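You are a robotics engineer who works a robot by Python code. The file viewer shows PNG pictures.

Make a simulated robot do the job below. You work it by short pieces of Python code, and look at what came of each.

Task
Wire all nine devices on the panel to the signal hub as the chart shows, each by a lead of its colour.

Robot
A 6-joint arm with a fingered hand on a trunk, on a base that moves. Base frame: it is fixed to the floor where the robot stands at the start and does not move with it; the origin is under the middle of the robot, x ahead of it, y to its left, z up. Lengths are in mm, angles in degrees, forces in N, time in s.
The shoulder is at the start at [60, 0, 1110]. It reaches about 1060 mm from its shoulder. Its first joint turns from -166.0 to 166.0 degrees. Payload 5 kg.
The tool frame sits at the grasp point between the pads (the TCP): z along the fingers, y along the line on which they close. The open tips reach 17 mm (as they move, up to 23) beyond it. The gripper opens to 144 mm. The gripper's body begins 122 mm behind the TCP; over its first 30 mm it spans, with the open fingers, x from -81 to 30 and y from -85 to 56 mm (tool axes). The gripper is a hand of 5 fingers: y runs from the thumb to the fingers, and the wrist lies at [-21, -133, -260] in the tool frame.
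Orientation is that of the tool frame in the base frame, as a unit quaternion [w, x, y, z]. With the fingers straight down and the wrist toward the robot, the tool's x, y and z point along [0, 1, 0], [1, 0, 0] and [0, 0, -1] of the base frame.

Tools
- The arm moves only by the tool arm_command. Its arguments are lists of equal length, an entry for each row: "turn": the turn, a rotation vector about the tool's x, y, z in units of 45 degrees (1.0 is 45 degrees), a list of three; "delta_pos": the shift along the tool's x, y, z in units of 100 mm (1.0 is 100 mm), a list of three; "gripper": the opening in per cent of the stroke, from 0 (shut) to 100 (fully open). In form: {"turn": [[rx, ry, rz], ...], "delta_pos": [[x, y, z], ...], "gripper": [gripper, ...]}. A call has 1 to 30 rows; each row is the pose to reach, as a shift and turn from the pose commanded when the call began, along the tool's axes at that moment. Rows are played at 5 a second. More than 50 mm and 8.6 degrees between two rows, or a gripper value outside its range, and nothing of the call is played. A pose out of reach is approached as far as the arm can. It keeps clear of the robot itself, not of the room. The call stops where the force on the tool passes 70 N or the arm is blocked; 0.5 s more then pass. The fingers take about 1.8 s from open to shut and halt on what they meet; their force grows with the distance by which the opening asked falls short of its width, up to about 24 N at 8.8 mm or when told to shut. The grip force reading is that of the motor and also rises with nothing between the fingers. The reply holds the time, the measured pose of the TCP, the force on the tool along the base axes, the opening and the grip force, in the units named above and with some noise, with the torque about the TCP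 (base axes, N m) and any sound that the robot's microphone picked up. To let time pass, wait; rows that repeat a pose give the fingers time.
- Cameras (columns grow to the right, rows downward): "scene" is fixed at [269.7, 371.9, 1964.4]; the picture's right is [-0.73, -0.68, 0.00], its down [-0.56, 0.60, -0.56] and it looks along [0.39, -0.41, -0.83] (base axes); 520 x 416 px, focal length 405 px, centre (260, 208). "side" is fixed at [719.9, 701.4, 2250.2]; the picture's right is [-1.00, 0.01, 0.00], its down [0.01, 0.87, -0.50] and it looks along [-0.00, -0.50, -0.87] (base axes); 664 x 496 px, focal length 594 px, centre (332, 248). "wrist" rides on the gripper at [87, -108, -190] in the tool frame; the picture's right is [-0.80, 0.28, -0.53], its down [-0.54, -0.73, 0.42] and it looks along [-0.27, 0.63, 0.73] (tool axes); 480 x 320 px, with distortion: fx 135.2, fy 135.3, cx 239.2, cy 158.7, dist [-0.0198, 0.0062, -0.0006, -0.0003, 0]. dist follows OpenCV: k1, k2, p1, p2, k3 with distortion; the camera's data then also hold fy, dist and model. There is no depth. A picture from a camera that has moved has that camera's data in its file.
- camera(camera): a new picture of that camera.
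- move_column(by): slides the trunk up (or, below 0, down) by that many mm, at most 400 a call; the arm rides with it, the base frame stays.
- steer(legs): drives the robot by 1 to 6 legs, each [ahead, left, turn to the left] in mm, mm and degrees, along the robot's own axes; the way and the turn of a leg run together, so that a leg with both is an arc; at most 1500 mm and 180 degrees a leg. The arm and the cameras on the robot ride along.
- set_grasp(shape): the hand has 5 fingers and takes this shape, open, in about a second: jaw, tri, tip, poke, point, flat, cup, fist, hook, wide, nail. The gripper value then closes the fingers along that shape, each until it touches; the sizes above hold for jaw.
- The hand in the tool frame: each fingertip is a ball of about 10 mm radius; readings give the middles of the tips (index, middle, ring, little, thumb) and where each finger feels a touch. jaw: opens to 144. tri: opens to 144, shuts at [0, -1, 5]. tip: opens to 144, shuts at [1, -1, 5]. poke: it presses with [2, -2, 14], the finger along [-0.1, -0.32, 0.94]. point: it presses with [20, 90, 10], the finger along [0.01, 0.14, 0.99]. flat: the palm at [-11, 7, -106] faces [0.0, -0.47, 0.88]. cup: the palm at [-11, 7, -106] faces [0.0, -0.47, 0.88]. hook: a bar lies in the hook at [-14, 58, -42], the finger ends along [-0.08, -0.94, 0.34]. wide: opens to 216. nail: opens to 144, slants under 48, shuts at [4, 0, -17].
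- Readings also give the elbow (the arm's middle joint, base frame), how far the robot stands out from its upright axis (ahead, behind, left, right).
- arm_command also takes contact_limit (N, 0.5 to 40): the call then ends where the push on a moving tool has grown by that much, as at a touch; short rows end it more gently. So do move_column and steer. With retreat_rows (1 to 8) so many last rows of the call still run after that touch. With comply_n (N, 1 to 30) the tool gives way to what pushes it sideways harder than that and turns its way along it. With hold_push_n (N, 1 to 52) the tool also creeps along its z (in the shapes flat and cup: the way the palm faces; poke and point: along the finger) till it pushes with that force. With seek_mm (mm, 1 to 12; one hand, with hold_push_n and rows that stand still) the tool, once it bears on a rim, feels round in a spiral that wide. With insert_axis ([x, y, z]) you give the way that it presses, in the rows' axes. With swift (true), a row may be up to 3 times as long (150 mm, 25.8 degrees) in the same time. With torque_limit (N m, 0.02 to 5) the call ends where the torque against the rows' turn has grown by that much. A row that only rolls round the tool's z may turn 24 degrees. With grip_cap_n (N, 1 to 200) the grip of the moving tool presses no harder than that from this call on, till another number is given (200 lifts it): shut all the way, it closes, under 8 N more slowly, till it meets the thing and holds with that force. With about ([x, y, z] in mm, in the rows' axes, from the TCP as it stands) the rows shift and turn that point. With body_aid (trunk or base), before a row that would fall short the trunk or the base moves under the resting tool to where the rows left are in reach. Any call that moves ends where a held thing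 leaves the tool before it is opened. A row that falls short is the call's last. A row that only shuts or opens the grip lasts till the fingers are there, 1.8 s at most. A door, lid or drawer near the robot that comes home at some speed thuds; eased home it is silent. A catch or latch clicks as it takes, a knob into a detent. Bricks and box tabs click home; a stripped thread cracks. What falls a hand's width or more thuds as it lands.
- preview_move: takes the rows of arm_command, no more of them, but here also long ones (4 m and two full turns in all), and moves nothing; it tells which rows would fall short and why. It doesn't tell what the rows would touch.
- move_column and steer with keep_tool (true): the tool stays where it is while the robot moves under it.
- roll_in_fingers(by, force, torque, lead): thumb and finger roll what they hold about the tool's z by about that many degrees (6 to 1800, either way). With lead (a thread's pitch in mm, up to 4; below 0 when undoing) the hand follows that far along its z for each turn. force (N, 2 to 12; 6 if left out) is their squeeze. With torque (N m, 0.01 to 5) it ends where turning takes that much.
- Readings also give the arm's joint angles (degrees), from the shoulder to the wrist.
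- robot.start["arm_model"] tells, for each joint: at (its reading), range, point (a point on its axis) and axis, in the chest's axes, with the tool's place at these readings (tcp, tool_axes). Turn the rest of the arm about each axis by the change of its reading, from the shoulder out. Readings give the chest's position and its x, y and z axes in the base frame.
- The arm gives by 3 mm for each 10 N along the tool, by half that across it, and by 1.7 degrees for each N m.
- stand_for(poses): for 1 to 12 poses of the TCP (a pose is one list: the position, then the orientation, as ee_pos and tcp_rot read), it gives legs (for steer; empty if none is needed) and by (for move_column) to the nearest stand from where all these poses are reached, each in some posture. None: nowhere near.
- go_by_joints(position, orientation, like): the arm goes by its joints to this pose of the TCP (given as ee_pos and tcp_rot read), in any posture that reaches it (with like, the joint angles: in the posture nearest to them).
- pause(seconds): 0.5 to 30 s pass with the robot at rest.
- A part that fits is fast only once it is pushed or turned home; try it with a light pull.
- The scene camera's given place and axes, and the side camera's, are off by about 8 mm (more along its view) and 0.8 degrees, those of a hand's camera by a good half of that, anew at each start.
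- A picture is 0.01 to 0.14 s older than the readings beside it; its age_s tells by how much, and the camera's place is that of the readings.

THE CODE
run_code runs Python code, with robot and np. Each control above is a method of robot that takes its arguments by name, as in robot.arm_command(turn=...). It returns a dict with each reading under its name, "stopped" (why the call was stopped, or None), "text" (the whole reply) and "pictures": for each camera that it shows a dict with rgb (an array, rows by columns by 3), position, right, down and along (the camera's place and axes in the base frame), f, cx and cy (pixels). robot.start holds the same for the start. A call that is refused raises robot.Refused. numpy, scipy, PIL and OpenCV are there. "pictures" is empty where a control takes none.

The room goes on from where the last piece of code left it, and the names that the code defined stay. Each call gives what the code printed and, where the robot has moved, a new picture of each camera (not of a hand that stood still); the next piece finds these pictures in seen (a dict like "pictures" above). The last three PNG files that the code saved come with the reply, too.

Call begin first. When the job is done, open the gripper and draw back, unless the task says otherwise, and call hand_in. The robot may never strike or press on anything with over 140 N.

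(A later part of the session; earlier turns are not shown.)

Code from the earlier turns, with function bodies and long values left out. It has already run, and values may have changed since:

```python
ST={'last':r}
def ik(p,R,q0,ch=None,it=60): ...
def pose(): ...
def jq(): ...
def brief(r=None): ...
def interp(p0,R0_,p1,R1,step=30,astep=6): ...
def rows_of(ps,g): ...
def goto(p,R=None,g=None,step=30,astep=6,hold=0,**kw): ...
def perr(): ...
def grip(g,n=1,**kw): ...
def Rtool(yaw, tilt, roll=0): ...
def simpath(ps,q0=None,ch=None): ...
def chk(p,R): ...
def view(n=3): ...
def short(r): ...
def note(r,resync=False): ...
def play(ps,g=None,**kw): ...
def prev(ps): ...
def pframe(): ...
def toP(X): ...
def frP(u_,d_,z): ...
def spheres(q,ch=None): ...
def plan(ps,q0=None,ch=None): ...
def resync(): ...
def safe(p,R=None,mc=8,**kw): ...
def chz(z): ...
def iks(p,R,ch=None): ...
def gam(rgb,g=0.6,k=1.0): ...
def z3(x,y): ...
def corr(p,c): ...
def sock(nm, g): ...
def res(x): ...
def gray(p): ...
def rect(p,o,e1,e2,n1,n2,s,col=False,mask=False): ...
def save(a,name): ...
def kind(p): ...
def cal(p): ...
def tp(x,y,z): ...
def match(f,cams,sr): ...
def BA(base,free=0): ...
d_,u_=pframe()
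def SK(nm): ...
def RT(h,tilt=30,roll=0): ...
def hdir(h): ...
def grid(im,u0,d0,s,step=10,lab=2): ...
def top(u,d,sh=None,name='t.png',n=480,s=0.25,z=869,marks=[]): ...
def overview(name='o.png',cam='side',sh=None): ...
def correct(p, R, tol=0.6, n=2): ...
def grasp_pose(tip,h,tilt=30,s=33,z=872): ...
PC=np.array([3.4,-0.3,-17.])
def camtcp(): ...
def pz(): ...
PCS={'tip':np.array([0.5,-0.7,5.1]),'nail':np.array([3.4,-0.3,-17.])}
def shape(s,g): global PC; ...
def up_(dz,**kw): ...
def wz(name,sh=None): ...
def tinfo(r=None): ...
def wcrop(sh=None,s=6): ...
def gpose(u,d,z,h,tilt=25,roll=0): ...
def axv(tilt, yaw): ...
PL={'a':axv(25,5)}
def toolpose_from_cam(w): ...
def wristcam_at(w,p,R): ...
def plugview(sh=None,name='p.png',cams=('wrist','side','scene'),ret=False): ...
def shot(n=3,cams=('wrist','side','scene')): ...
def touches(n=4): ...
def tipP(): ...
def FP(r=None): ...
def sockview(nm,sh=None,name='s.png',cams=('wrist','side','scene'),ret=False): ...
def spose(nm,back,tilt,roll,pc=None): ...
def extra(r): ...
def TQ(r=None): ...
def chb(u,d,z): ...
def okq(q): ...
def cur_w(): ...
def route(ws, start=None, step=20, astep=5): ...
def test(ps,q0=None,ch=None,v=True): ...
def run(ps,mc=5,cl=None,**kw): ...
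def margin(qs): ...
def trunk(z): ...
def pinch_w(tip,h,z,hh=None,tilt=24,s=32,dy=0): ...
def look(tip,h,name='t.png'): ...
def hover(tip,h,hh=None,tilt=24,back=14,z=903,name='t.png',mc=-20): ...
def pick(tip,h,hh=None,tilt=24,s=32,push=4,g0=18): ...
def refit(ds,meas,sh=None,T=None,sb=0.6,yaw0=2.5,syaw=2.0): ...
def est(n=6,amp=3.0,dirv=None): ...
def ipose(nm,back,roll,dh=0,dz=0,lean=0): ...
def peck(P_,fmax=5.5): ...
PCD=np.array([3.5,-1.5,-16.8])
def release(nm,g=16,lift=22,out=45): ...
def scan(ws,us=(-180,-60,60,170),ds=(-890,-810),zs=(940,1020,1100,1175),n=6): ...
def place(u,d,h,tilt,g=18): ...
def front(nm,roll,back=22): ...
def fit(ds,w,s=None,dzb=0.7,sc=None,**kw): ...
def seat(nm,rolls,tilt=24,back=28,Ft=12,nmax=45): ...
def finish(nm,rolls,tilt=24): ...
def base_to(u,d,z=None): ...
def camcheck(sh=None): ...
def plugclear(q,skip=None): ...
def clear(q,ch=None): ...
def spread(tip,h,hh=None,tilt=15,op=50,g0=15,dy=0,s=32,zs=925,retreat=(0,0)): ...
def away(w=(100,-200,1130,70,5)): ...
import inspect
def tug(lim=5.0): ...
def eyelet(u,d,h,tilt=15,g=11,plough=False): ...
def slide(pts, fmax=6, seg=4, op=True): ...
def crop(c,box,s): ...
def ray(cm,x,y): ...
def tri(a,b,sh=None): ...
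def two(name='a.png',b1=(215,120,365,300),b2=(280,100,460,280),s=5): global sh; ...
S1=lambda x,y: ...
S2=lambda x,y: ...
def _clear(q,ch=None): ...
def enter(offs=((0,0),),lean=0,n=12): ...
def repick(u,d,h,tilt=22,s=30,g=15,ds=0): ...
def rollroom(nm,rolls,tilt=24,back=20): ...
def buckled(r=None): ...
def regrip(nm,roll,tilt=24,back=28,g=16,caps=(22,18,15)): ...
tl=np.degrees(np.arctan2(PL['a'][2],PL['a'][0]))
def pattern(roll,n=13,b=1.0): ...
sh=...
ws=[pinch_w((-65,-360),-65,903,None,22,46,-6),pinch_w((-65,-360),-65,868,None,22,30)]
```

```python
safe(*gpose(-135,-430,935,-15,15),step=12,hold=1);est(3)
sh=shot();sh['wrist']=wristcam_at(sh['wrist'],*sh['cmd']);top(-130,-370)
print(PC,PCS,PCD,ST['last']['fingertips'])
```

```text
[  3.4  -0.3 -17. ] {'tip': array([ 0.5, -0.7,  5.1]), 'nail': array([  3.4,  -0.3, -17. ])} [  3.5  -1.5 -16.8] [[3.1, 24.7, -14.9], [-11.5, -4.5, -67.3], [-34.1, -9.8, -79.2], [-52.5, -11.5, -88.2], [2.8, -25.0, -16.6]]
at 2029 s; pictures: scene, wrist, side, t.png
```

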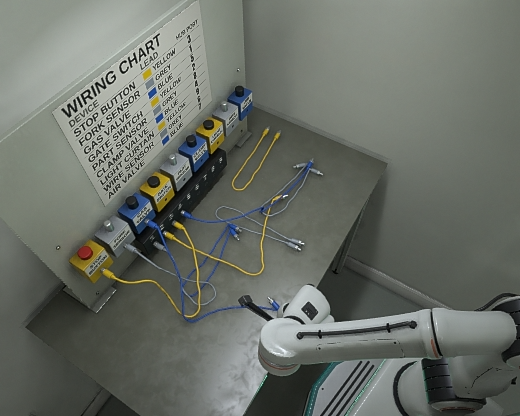

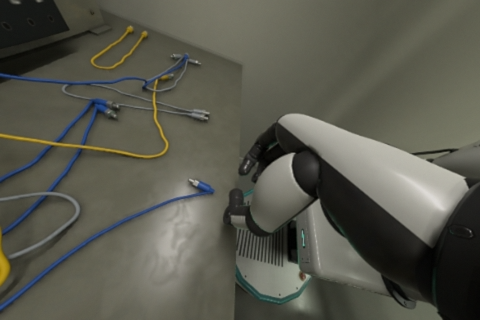

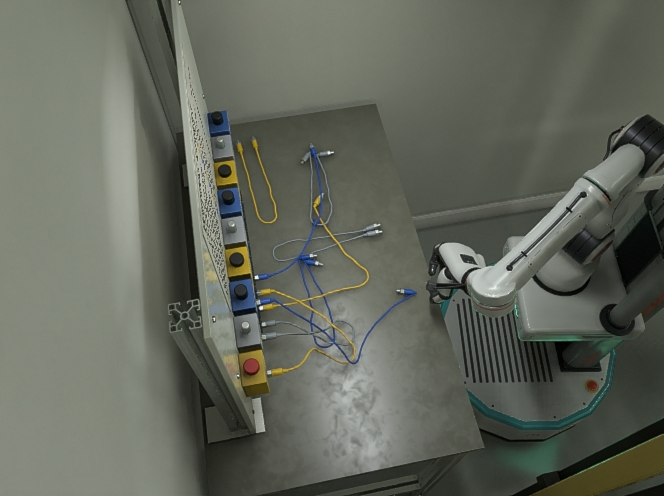

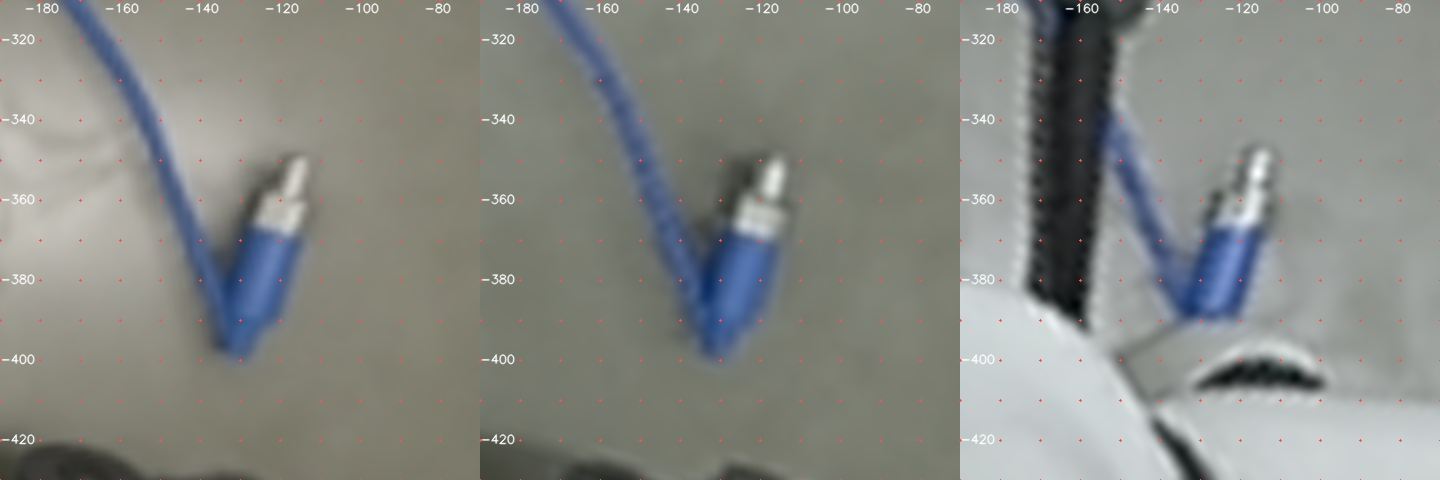

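```python
up_(40,step=15)
r=note(robot.set_grasp(shape='poke'));ST['grip']=100
F=np.mean([note(robot.pause(seconds=0.5))['fingertips'] for _ in range(3)],0);print(F.round(1))
PCS['poke']=F[0].copy();PC=PCS['poke'];print(pz())
def poke(pts,h,tilt=10,z=873.6,zs=915,lift=True):
    shape('poke',100)
    z0=pz()[2]
    if z0<zs-1: up_(zs-z0,step=10)
    safe(*gpose(*pts[0],zs,h,tilt),step=15,mc=-20);goto(*gpose(*pts[0],890,h,tilt),step=10,hold=1);est(4);goto(*gpose(*pts[0],885,h,tilt))
    r=goto(*gpose(*pts[0],867,h,tilt),step=2,contact_limit=2.5);zt=pz()[2];print('poke down',pz(),r.get('touch'))
    if zt>875: print('TOO HIGH');up_(25,step=8);return False
    up_(2.2,hold=1);z=toP(ST['cmd'][0]+ST['cmd'][1]@PC)[2]
    for p in pts[1:]:
        r=goto(*gpose(*p,z,h,tilt),step=4,hold=1,contact_limit=5);print(p,FP(),r['stopped'] or '')
        if r['stopped']: break
    if lift: up_(30,step=8)
    return True
ok=poke([(-133,-342),(-131,-354),(-122,-359),(-113,-362)],-25)
safe(*gpose(-150,-420,935,-25,10),step=12,hold=1);est(3)
sh=shot();sh['wrist']=wristcam_at(sh['wrist'],*sh['cmd']);top(-120,-380)
```

```text
[[  2.5   1.    5.3]
 [-12.3  -4.  -67.4]
 [-35.6 -10.1 -77.7]
 [-53.2 -12.6 -86.9]
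 [  8.9  -4.4 -58.3]]
[-133.4 -423.9  954.4]
poke down [-133.2 -340.4  870.5] None
(-131, -354) [-0.1  0.3  0.9] 
(-122, -359) [-0.8  0.4  0.4] 
(-113, -362) [-0.5 -1.1 -0.4]
at 2051 s; pictures: scene, wrist, side, t.png
```

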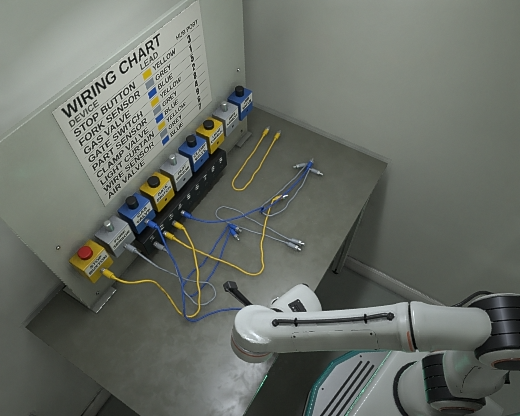

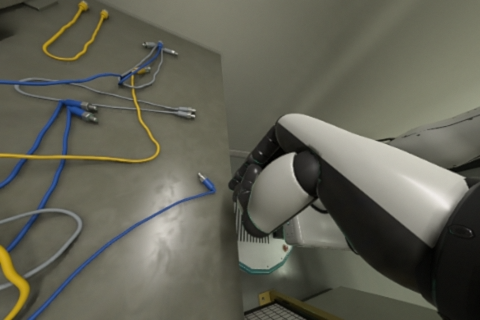

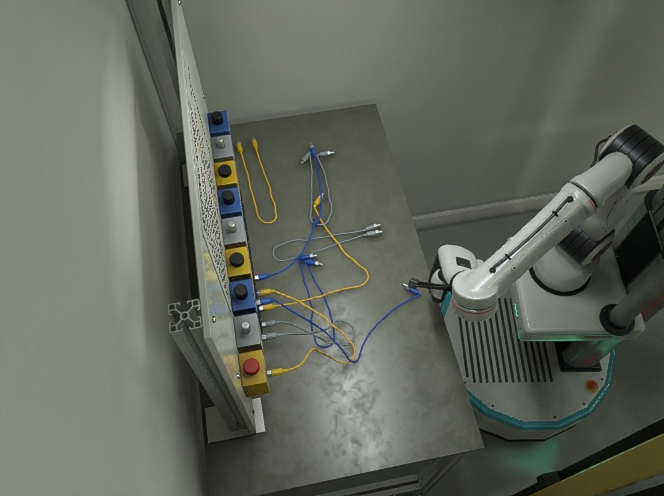

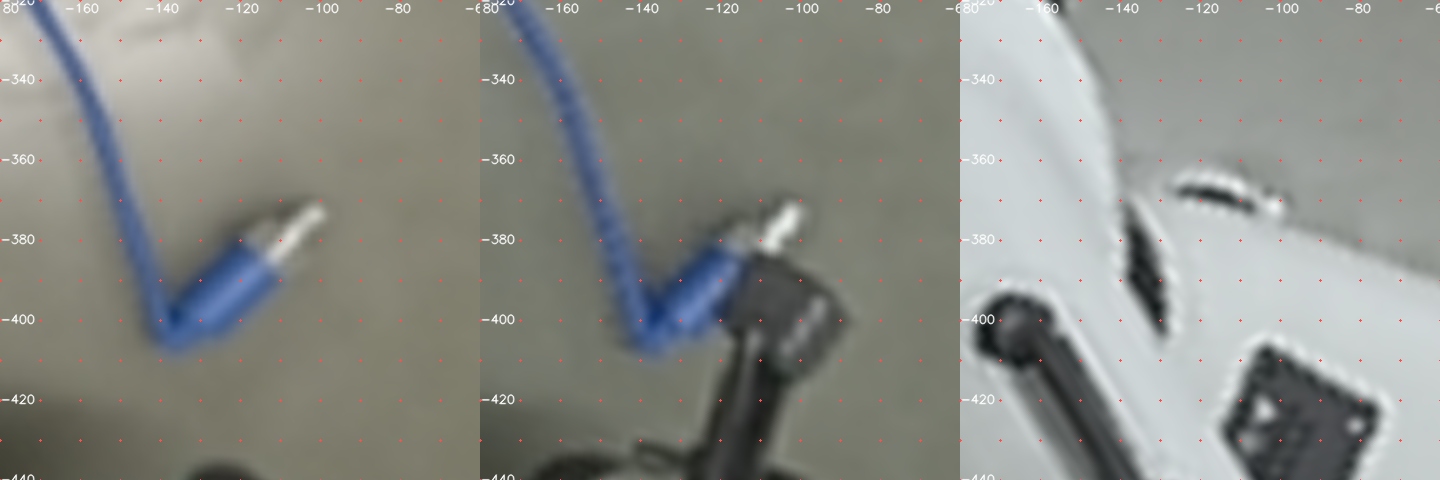

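```python
ok=poke([(-124,-362),(-116,-369),(-107,-376)],-35)
up_(20,step=10);shape('nail',18)
hover((-96,-388),-66,tilt=22,back=18)
```

```text
poke down [-124.  -361.1  870.3] None
(-116, -369) [-0.  -0.2 -0.9] 
(-107, -376) [-0.5  0.8  0.3]
at 2072 s; pictures: scene, wrist, side, t.png
```

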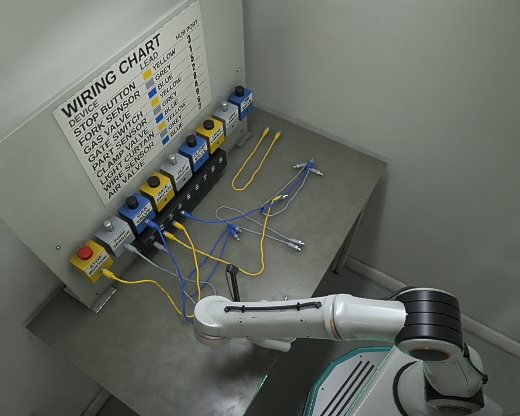

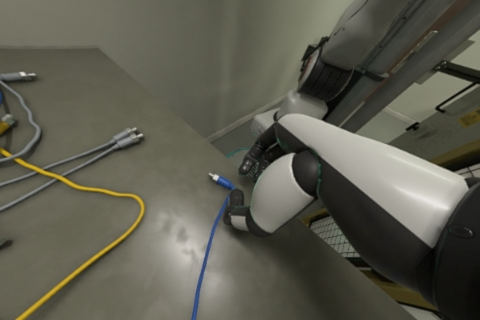

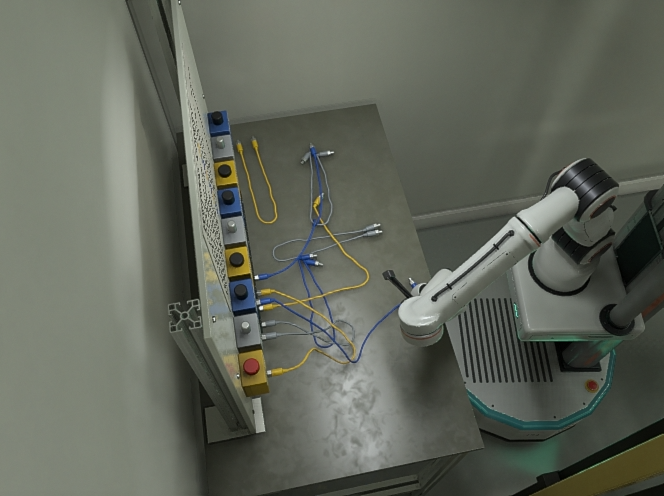

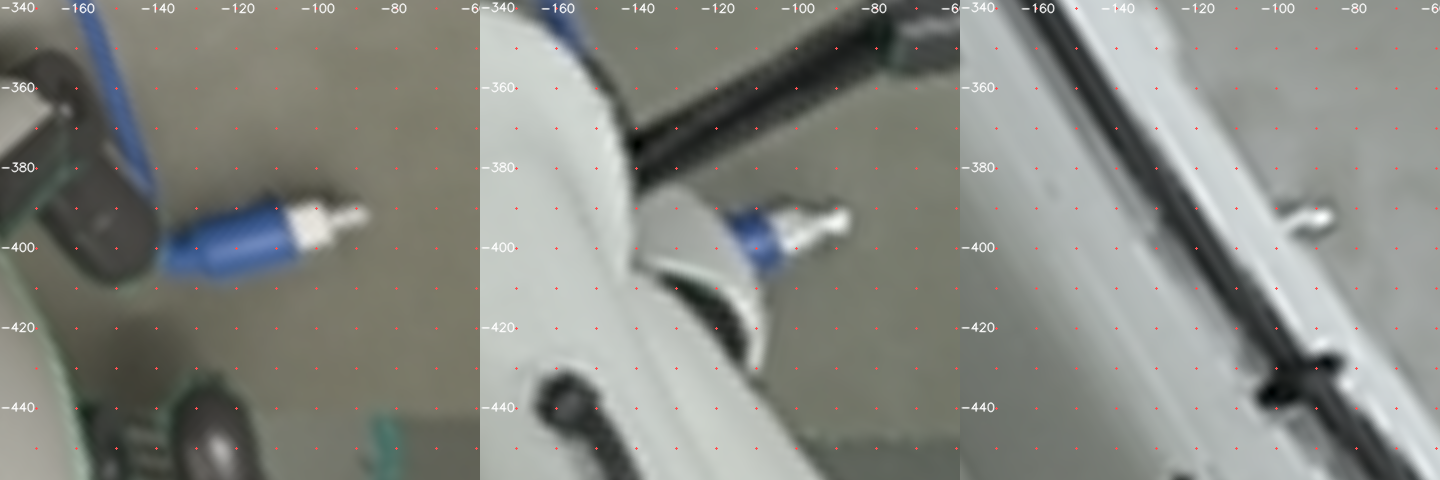

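```python
tip=(-87,-391.7);h=-76
qs,ok,c=test(route([pinch_w(tip,h,900,None,22,31),pinch_w(tip,h,868,None,22,31)],ST['cmd']))
ok=ok and pick(tip,h,tilt=22,s=31)
print(ok)
if ok:
    r=grip(0,3,grip_cap_n=18);tinfo()
    ps=route([(-115,-395,950,-72,22),(-70,-300,985,-30,22,5),(-10,-190,985,0,22,22),(0,-110,950,0,22,33)],ST['cmd'],step=12,astep=4)
    qs,ok,c=test(ps)
    if ok:
        run(ps);base_to(-40,-830,1080);front('h5',33)
```

```text
err 0.0 step 3 {'table': 4, 'dev': 243, 'hub': 267, 'chart': 290, 'wall': 605, 'back': 393, 'plugs': 194, 'fence': 326} 
   min [-30.  21.  97. -60. 118. 148.] max [-27.  25.  99. -56. 124. 154.] end [-27.  25.  99. -56. 118. 154.]
down [[-3.1, 15.6, -7.0], None, None, None, None] [-116.6 -399.4  872.6]
w 9.3 gf 7.5 tips [4.7, 12.3, -15.3] [3.5, -18.2, -19.4] touch [3.3, 5.6, -15.7] [3.6, -10.0, -13.8] [] F [0.59, -0.55, 3.92] 
w 6.9 gf 11.1 tips [4.9, 12.3, -15.8] [3.0, -17.1, -18.1] touch [4.5, 5.3, -14.2] [3.8, -8.3, -15.1] [] F [-0.02, -0.08, -0.09] 
True
w 5.9 gf 9.0 tips [5.2, 13.3, -15.1] [3.0, -17.1, -18.1] touch [2.8, 4.1, -12.8] [4.2, -9.3, -13.3] [] F [-0.15, 0.18, 0.0] 
err 0.0 step 5 {'table': 33, 'dev': 96, 'hub': 102, 'chart': 127, 'wall': 445, 'back': 230, 'plugs': 68, 'fence': 346} 
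   min [-28.   8.  76. -69.  65.  75.] max [  0.  28. 101. -22. 132. 150.] end [  0.  28.  76. -22.  68.  75.]
base [ -37.2 -835.9    0. ] 0.1  {}
touch [[4.3, 5.2, -14.3], [2.6, -8.1, -14.9]] w 6.7
t 2109.4 p [855.0, -13.5, 916.9] F [-1.3, 0.8, -0.2] w 6.7 gf 8.5 q [-7.3, 35.2, 0.0, 82.4, -22.0, 55.1, 91.1]  {'mean force': [0.41, 0.33, 0.11], 'touch': [[3.7, 4.8, -14.2], None, None, None, [2.2, -8.1, -14.9]]}
at 2110 s; pictures: scene, wrist, side, p.png
```

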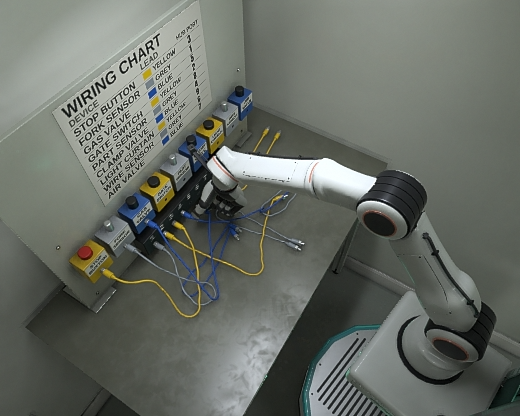

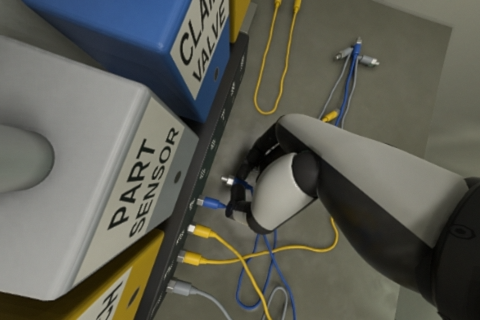

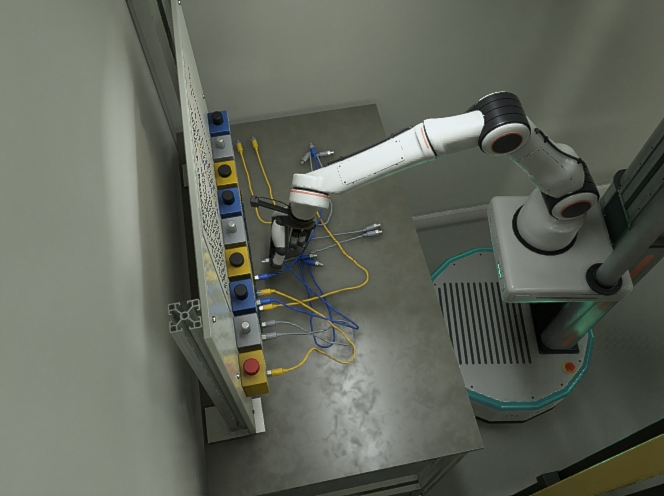

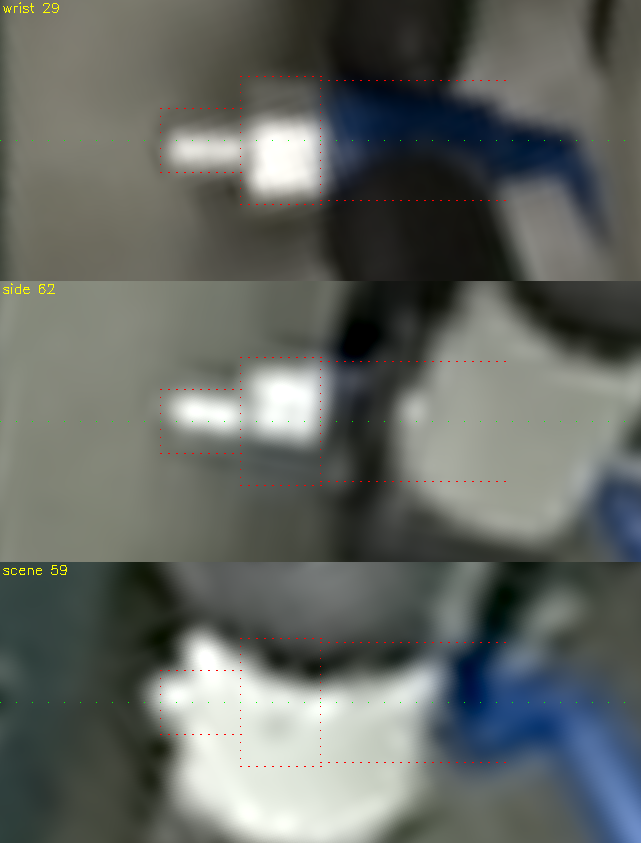

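```python
fit(0.8,[(5,-1.1),(15,-1.1),(44,-1.5)],[(5,0.8),(15,0.2)],sc=[(1,0.8),(42,-0.8)],yaw0=2,syaw=2.5)
tl=np.degrees(np.arctan2(PL['a'][2],PL['a'][0]))
hit=enter(pattern(33,7),lean=float(np.clip(20-tl,0,2.5)))
```

```text
dy,dz [-1.1 -1. ] bias [-0.3  0.4  0.4] tip [30.7 -4.6 -4.3] tilt 17.1 yaw 4.6
cam at 5 deep [  16.8    9.4 1140.8] {'table': 46, 'dev': 3, 'hub': 12, 'chart': 17, 'wall': 441, 'back': 120, 'plugs': 19, 'fence': 530} 0.0
Traceback (most recent call last):
  File "code152", line 1, in <module>
    fit(0.8,[(5,-1.1),(15,-1.1),(44,-1.5)],[(5,0.8),(15,0.2)],sc=[(1,0.8),(42,-0.8)],yaw0=2,syaw=2.5)
    ~~~^^^^^^^^^^^^^^^^^^^^^^^^^^^^^^^^^^^^^^^^^^^^^^^^^^^^^^^^^^^^^^^^^^^^^^^^^^^^^^^^^^^^^^^^^^^^^^
  File "code70", line 8, in fit
    if min(c.values())<4 or e>1: raise RuntimeError('too tight')
                                 ^^^^^^^^^^^^^^^^^^^^^^^^^^^^^^^
RuntimeError: too tight
at 2110 s; pictures: none, as the robot has not moved
```

```python
def fit(ds,w,s=None,dzb=0.7,sc=None,**kw):
    m={'wrist':w}
    if s: m['side']=s
    if sc: m['scene']=sc
    refit(ds,m,T=ST['T']+np.cross(PL['a'],[0,1,0])*dzb,**kw)
def go_in(n=7,dr=8,b=1.0,need=6):
    nm,r0=ST['tgt'];L=[]
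    for rl in np.arange(r0-dr,r0+dr+.1,2):
        for ln in (0,1.5,3):
            p,R=ipose(nm,-6,rl,lean=ln);q,e=ik(p,R,jq());c=clear(q);m=min(c.values())
            if e<1: L.append((min(m,11)-0.15*abs(rl-r0)-0.5*ln,rl,ln,m))
    _,rl,ln,m=max(L);print('roll',rl,'lean',ln,'room %.1f'%m)
    if m<need: raise RuntimeError('too tight')
    ST['tgt']=(nm,float(rl));goto(*ipose(nm,20,rl,lean=ln),step=5,astep=2)
    return enter(pattern(rl,n,b),lean=ln)
hit=go_in();rollroom('h5',[34,44,54])
```

```text
roll 39.0 lean 0 room 11.3
est [ 0.8 -0.9  0.2]
(0.17, 0.98) k 1.8 span 3.0 [0.6 2.9 4.1 3.9 5.3 7.1] [ 0.2 -7.1 -0.1] 5.3
(0.4, 2.27) k 0.6 span 1.8 [0.2 1.5 2.9 5.8] [ 0.2 -5.8  0. ] 5.6
est [ 0.2 -0.3 -0.6]
(-0.05, -0.3) k 1.8 span 1.8 [0.6 0.7 1.  2.8 4.5 5.6] [-0.3 -5.6  0.9] 5.7
(1.48, 1.47) k 1.2 span 2.4 [1.2 1.6 3.7 5.4 6.3] [-0.5 -6.3  0.7] 5.0
est [0.  0.  0.4]
(-0.89, 1.88) k 1.2 span 1.8 [0.1 0.7 3.  2.7 5.9] [-0.3 -5.9  0.9] 5.5
(1.23, 0.09) k 1.2 span 2.4 [0.6 2.2 4.7 5.5 8. ] [-0.1 -8.   0.8] 4.8
est [0.3 0.3 0.2]
(-1.13, 0.5) k 1.2 span 2.4 [-0.1  2.5  2.6  2.6  5.6] [-0.4 -5.6  1.1] 4.5
hit False [ -0.9  -0.5 929.1]
w 4.5 gf 7.9 tips [4.9, 11.7, -14.9] [4.6, -15.4, -18.0] touch [3.8, 4.9, -11.9] [2.9, -8.5, -9.3] [] F [-0.4, -0.4, 0.4] 
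h5 34 0.0 {'dev': 13, 'hub': 12, 'chart': 43, 'plugs': 15, 'table': 42}
h5 44 0.0 {'dev': 11, 'hub': 12, 'chart': 43, 'plugs': 22, 'table': 35}
h5 54 0.0 {'dev': 5, 'hub': 12, 'chart': 44, 'plugs': 28, 'table': 26}
at 2179 s; pictures: scene, wrist, side, s.png
```

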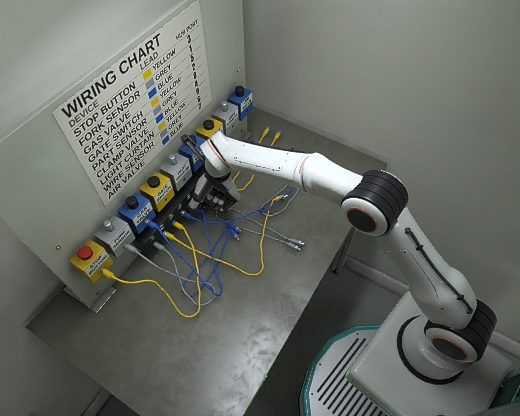

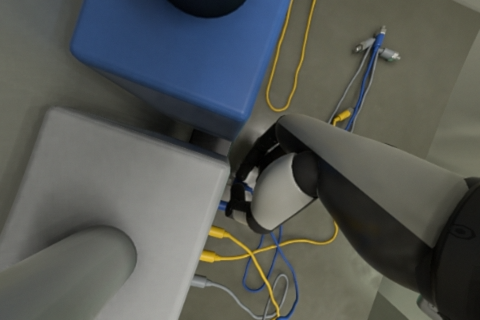

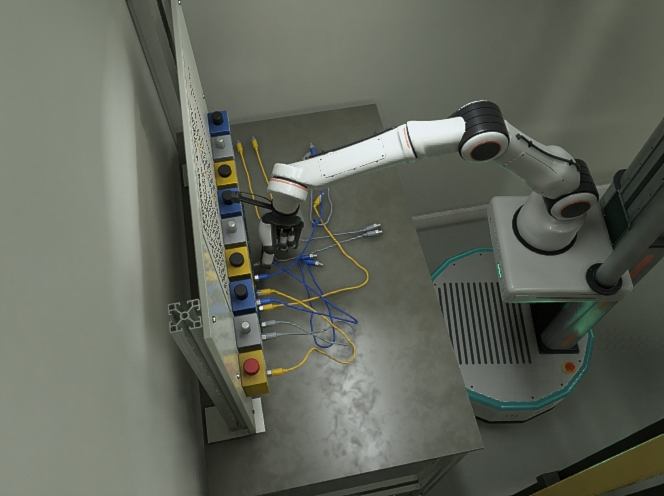

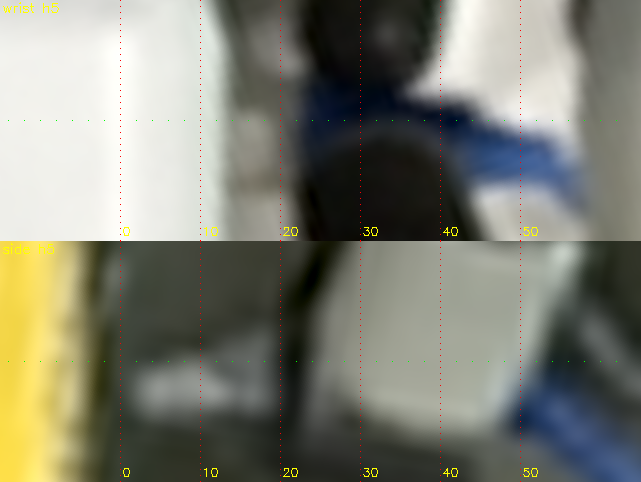

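```python
goto(*ipose('h5',28,36,lean=3),step=4,astep=2,hold=1);print(est(10,4,-d_));goto(*ipose('h5',28,36,lean=3),hold=1)
r=grip(0,5,grip_cap_n=20);tinfo()
ST['T']=touches(3);print(ST['T']);tinfo();sh=shot(6);plugview()
```

```text
[ 0.3 -0.2 -0.8]
w 4.6 gf 8.7 tips [4.5, 12.3, -15.6] [4.6, -15.4, -18.0] touch [3.9, 5.4, -11.0] [3.2, -8.6, -8.7] [] F [-0.14, -0.03, -0.19] 
[[  4.3   4.8 -10.9]
 [  3.2  -7.9  -9. ]]
w 4.6 gf 9.1 tips [4.5, 12.3, -15.6] [4.6, -15.4, -18.0] touch [3.8, 4.7, -10.9] [3.0, -7.6, -9.2] [] F [-0.13, -0.06, -0.29]
at 2191 s; pictures: scene, wrist, side, p.png
```

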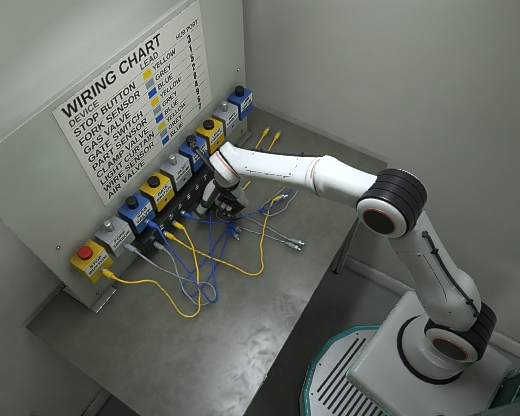

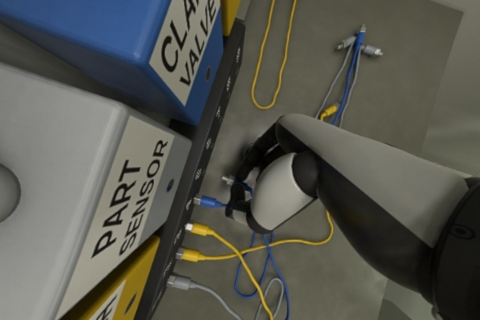

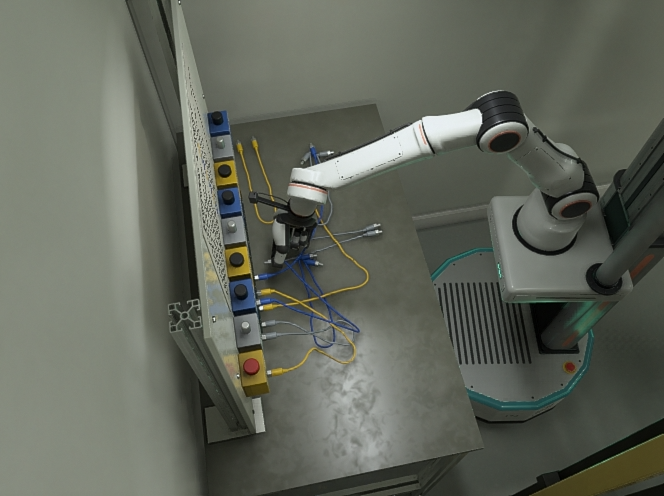

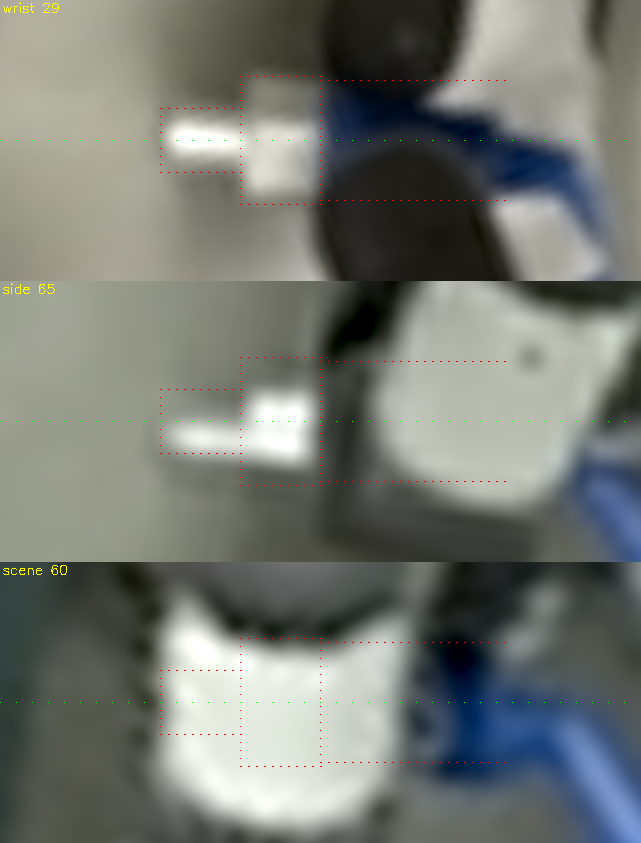

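```python
fit(0.3,[(4,0.1),(15,-0.4),(44,-3.1)],[(4,-2.2),(15,-2.6)],sc=[(42,-3.5)],yaw0=2,syaw=2.5,dzb=-0.5)
ST['tgt']=('h5',37)
hit=go_in(n=5,b=0.5)
```

```text
dy,dz [2.5 3. ] bias [-0.1 -0.2  0. ] tip [29.7 -2.1 -1.5] tilt 16.2 yaw 0.3
roll 37.0 lean 0 room 10.9
est [-0.2 -0.  -0.1]
(0.07, 0.5) k 6.0 span 5.4 [0.3 0.5 1.4 0.6 1.2 2.2 3.  3.8 4.4 4.  5.1 4.7 6.9] [-1.1 -6.9  0.5] 4.3
hit True [  0.    4.4 929.9]
w 4.3 gf 20.2 tips [6.2, 11.0, -14.4] [3.9, -16.2, -17.7] touch [5.0, 4.7, -9.7] [8.9, -8.6, -7.9] [] F [-7.01, -0.23, 0.5]
at 2210 s; pictures: scene, wrist, side, s.png
```

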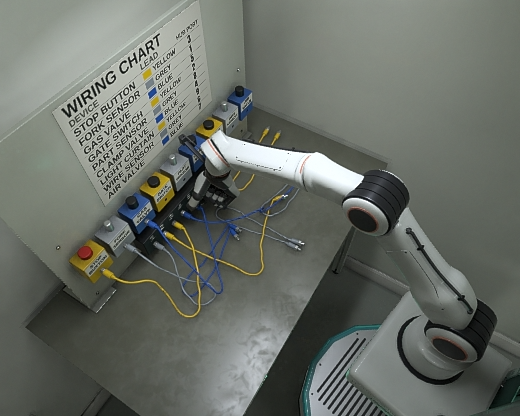

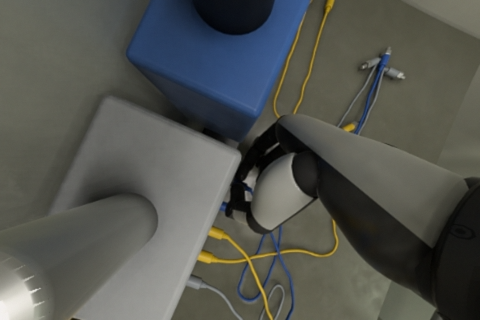

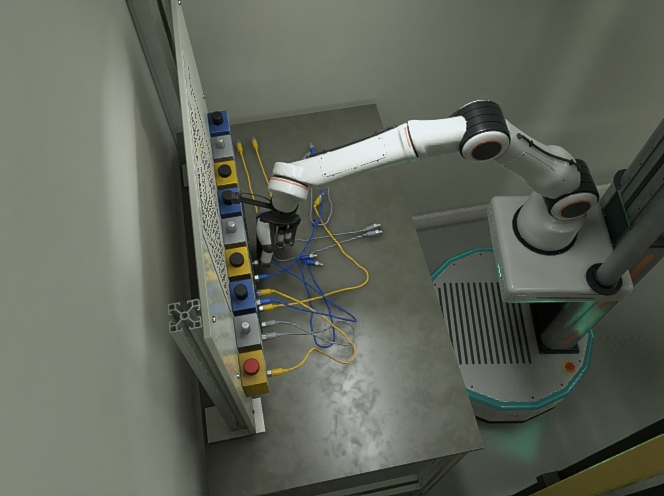

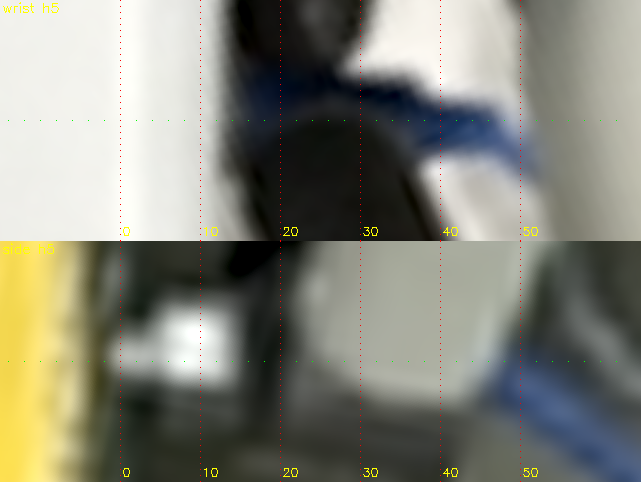

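```python
if finish('h5',[34,43,52]): away((-250,-330,1130,10,10))
```

```text
est [0.2 0.8 0.2]
pre [ 0.6 -0.   0. ] None w 7.3 gf 17.6 tips [7.2, 12.4, -16.6] [3.6, -17.4, -18.5] touch [7.7, 5.2, -16.1] [3.4, -9.0, -17.9] [] F [-0.81, -0.74, 0.03] 
34:1.3/5 34:2.6/8 34:3.6/9 43:4.3/7 52:5.6/9 43:6.4/7 SNAP 34:7.7/8 43:8.6/8 52:9.6/11 43:9.9/10 34:10.4/10
o [ 0.4 10.4  0.3] F [ -2.1 -10.2   0.9] w 7.6
tug held 5.7 N at 6.9 mm, push again -7.6 {}
DONE ['d1', 'h1', 'd2', 'h2', 'h3', 'd3', 'h4', 'h5']
at 2252 s; pictures: scene, wrist, side, s.png, o.png
```

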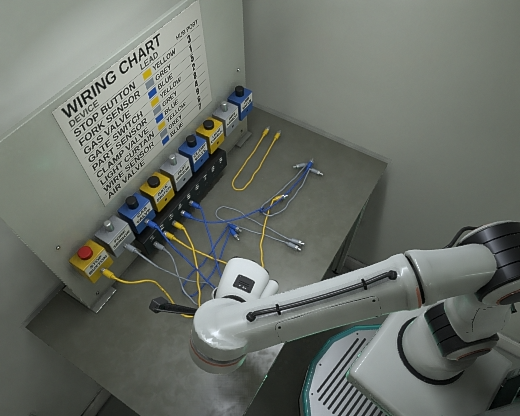

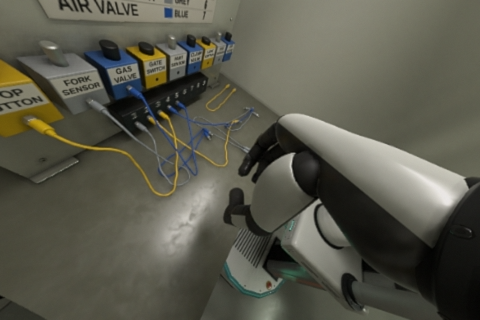

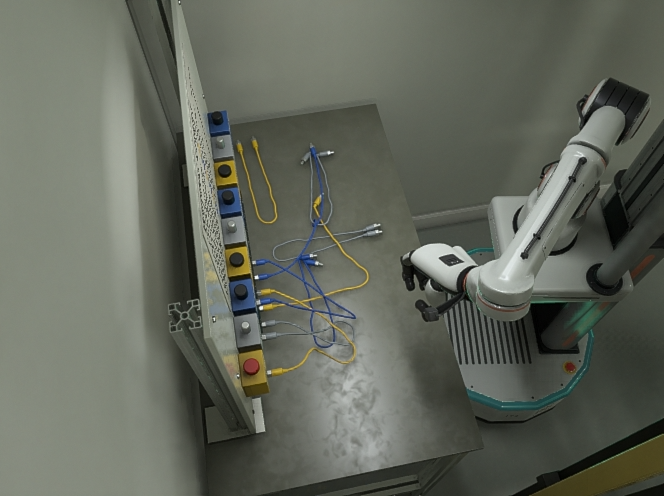

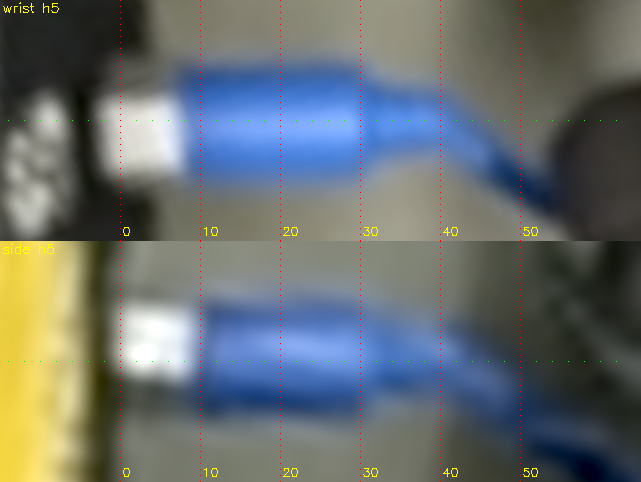

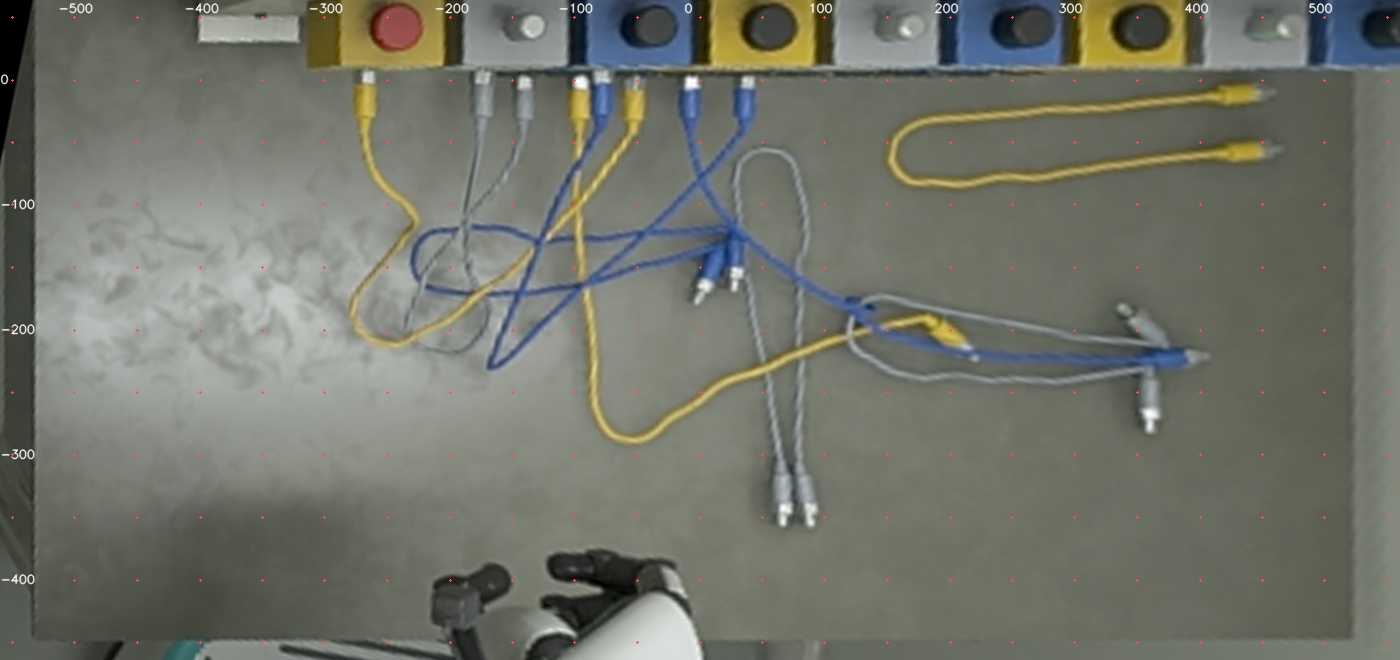

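```python
run(route([(-100,-330,1050,0,15),(60,-330,960,-30,15)],ST['cmd'],step=25,astep=6));est(3)
sh=shot(6);sh['wrist']=wristcam_at(sh['wrist'],*sh['cmd']);top(150,-200,n=600,s=0.35)
```

```text
at 2259 s; pictures: scene, wrist, side, t.png
```

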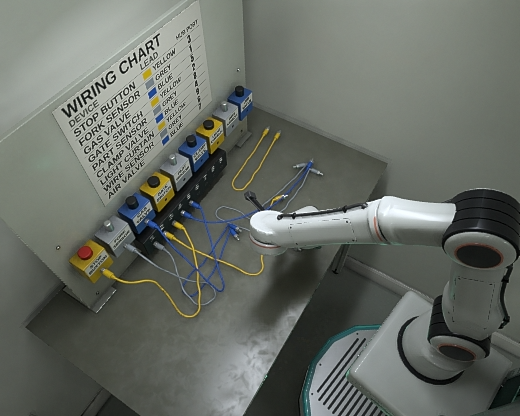

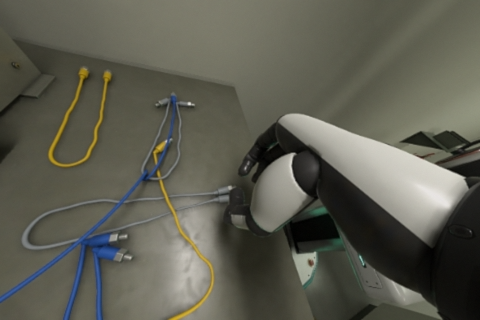

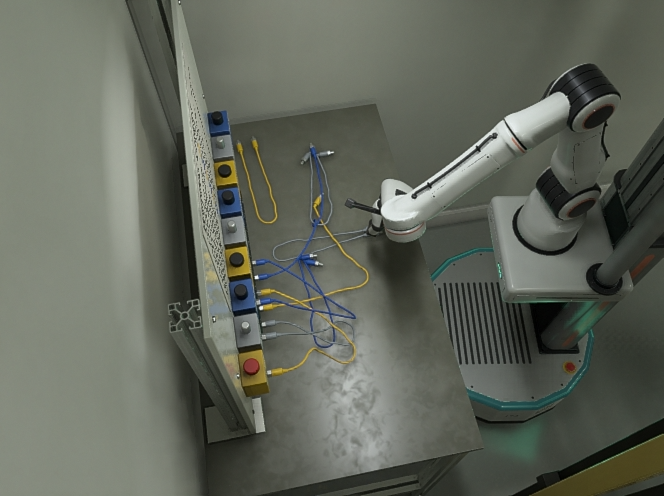

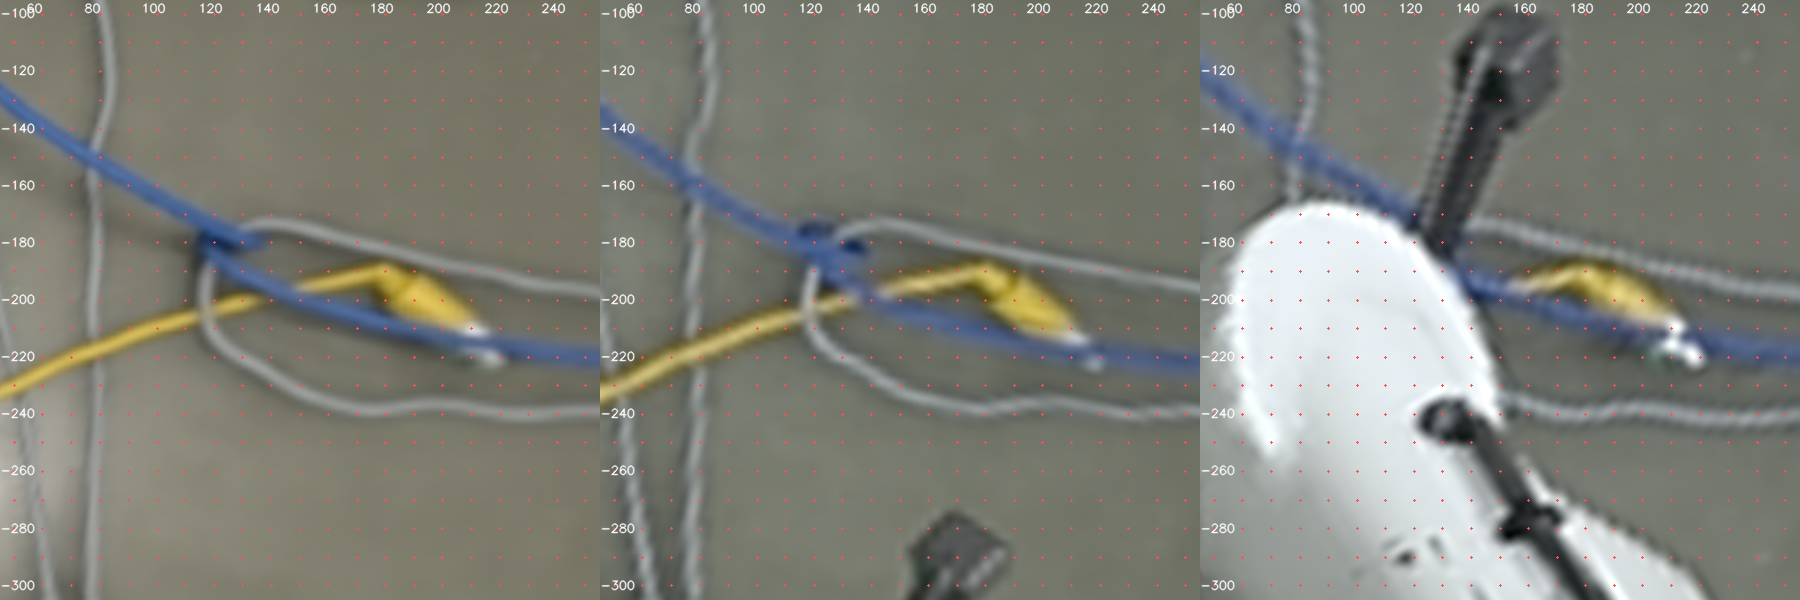

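```python
grip(0)
run(route([(-50,-290,960,-20,15)],ST['cmd'],step=25,astep=6))
base_to(-110,-885,1000)
ws=[(-52,-262,868,-35,15),(-120,-330,868,-45,15),(-210,-390,868,-50,15)]
test(route(ws,ST['cmd']))
safe(*gpose(-52,-262,915,-35,15),step=12)
if eyelet(-52,-262,-35,plough=True):
    slide([(-85,-300,-40),(-130,-338,-45)],op=False)
    sh=shot();overview()
```

```text
base [-108.6 -884.1    0. ] 0.3  {}
err 0.0 step 3 {'table': 5, 'dev': 148, 'hub': 168, 'chart': 195, 'wall': 530, 'back': 298, 'plugs': 103, 'fence': 256} 
   min [-39.  17.  92. -67.  93. 116.] max [-22.  30. 101. -54. 110. 144.] end [-39.  26.  99. -54. 110. 144.]
down [ -51.7 -261.1  869.4] None
w 0.3 gf 7.2 tips [6.4, 6.6, -16.1] [3.2, -9.5, -18.7] touch None None [] F [-0.71, -0.33, 3.32] 
[ -51.8 -260.9  869.1]
F [0.2 0.2 2.1]
STOP None [ 0.1 10.7  2.9]
[[0.7, 0.9, 3.1], [0.3, 3.6, 2.2], [0.1, 10.7, 2.9]] dz 0.8 [-104.3 -314.2  872.2]
at 2280 s; pictures: scene, wrist, side, o.png
```

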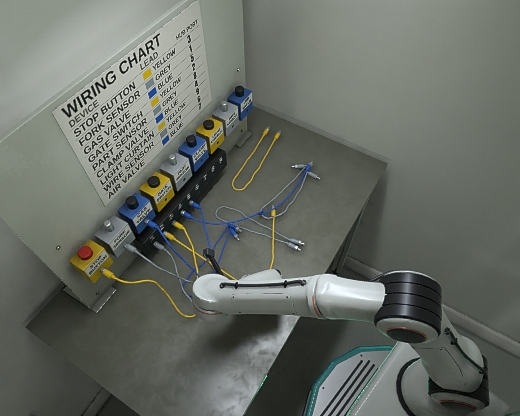

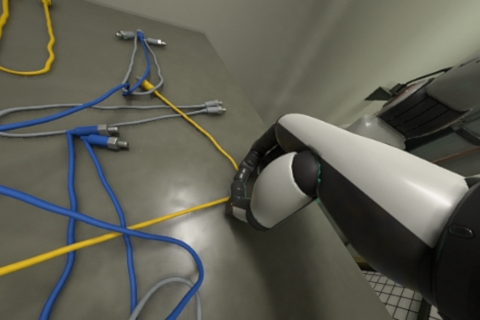

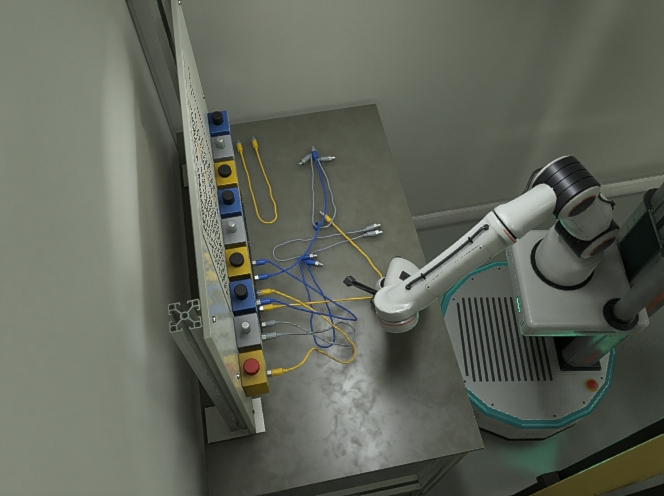

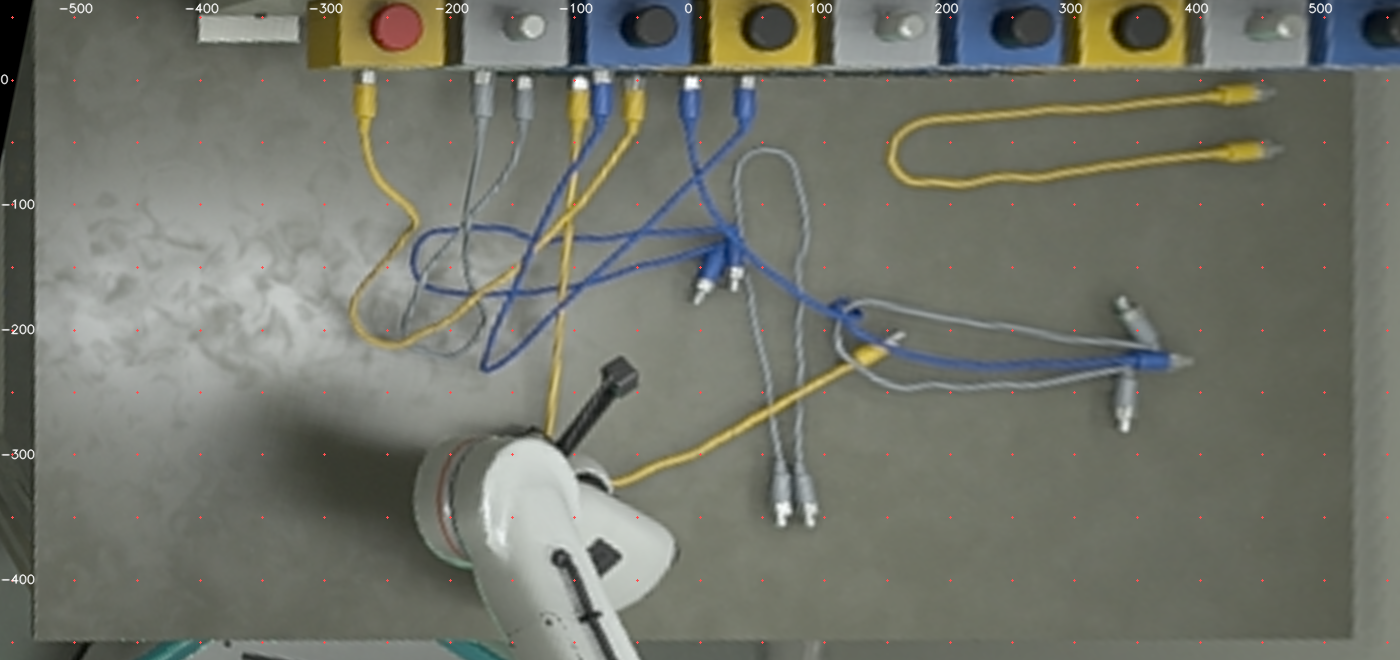

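```python
ST['ez']=toP(ST['cmd'][0]+ST['cmd'][1]@PC)[2]
r=goto(*gpose(-106,-300,ST['ez'],-42,15),step=4,hold=1);print(FP())
slide([(-150,-298,-40),(-205,-288,-38),(-255,-270,-35)],op=False,seg=2,fmax=4)
sh=shot();overview();sockview('h2',cams=('wrist','side'))
```

```text
[ 0.4 -1.3  3.2]
[[1.0, -0.7, 2.7], [0.7, 0.3, 1.2], [1.1, 0.3, 2.6], [0.9, 1.4, 0.9], [-0.4, 0.3, 0.3], [0.6, 2.3, 2.8], [1.2, 1.8, 1.7], [2.1, 1.9, 1.3], [1.9, 1.1, 1.2], [1.5, 3.1, 0.5], [2.2, 2.4, 0.9], [1.0, 3.4, 1.0]] dz 1.0 [-254.9 -270.7  873.7]
at 2292 s; pictures: scene, wrist, side, o.png, s.png
```

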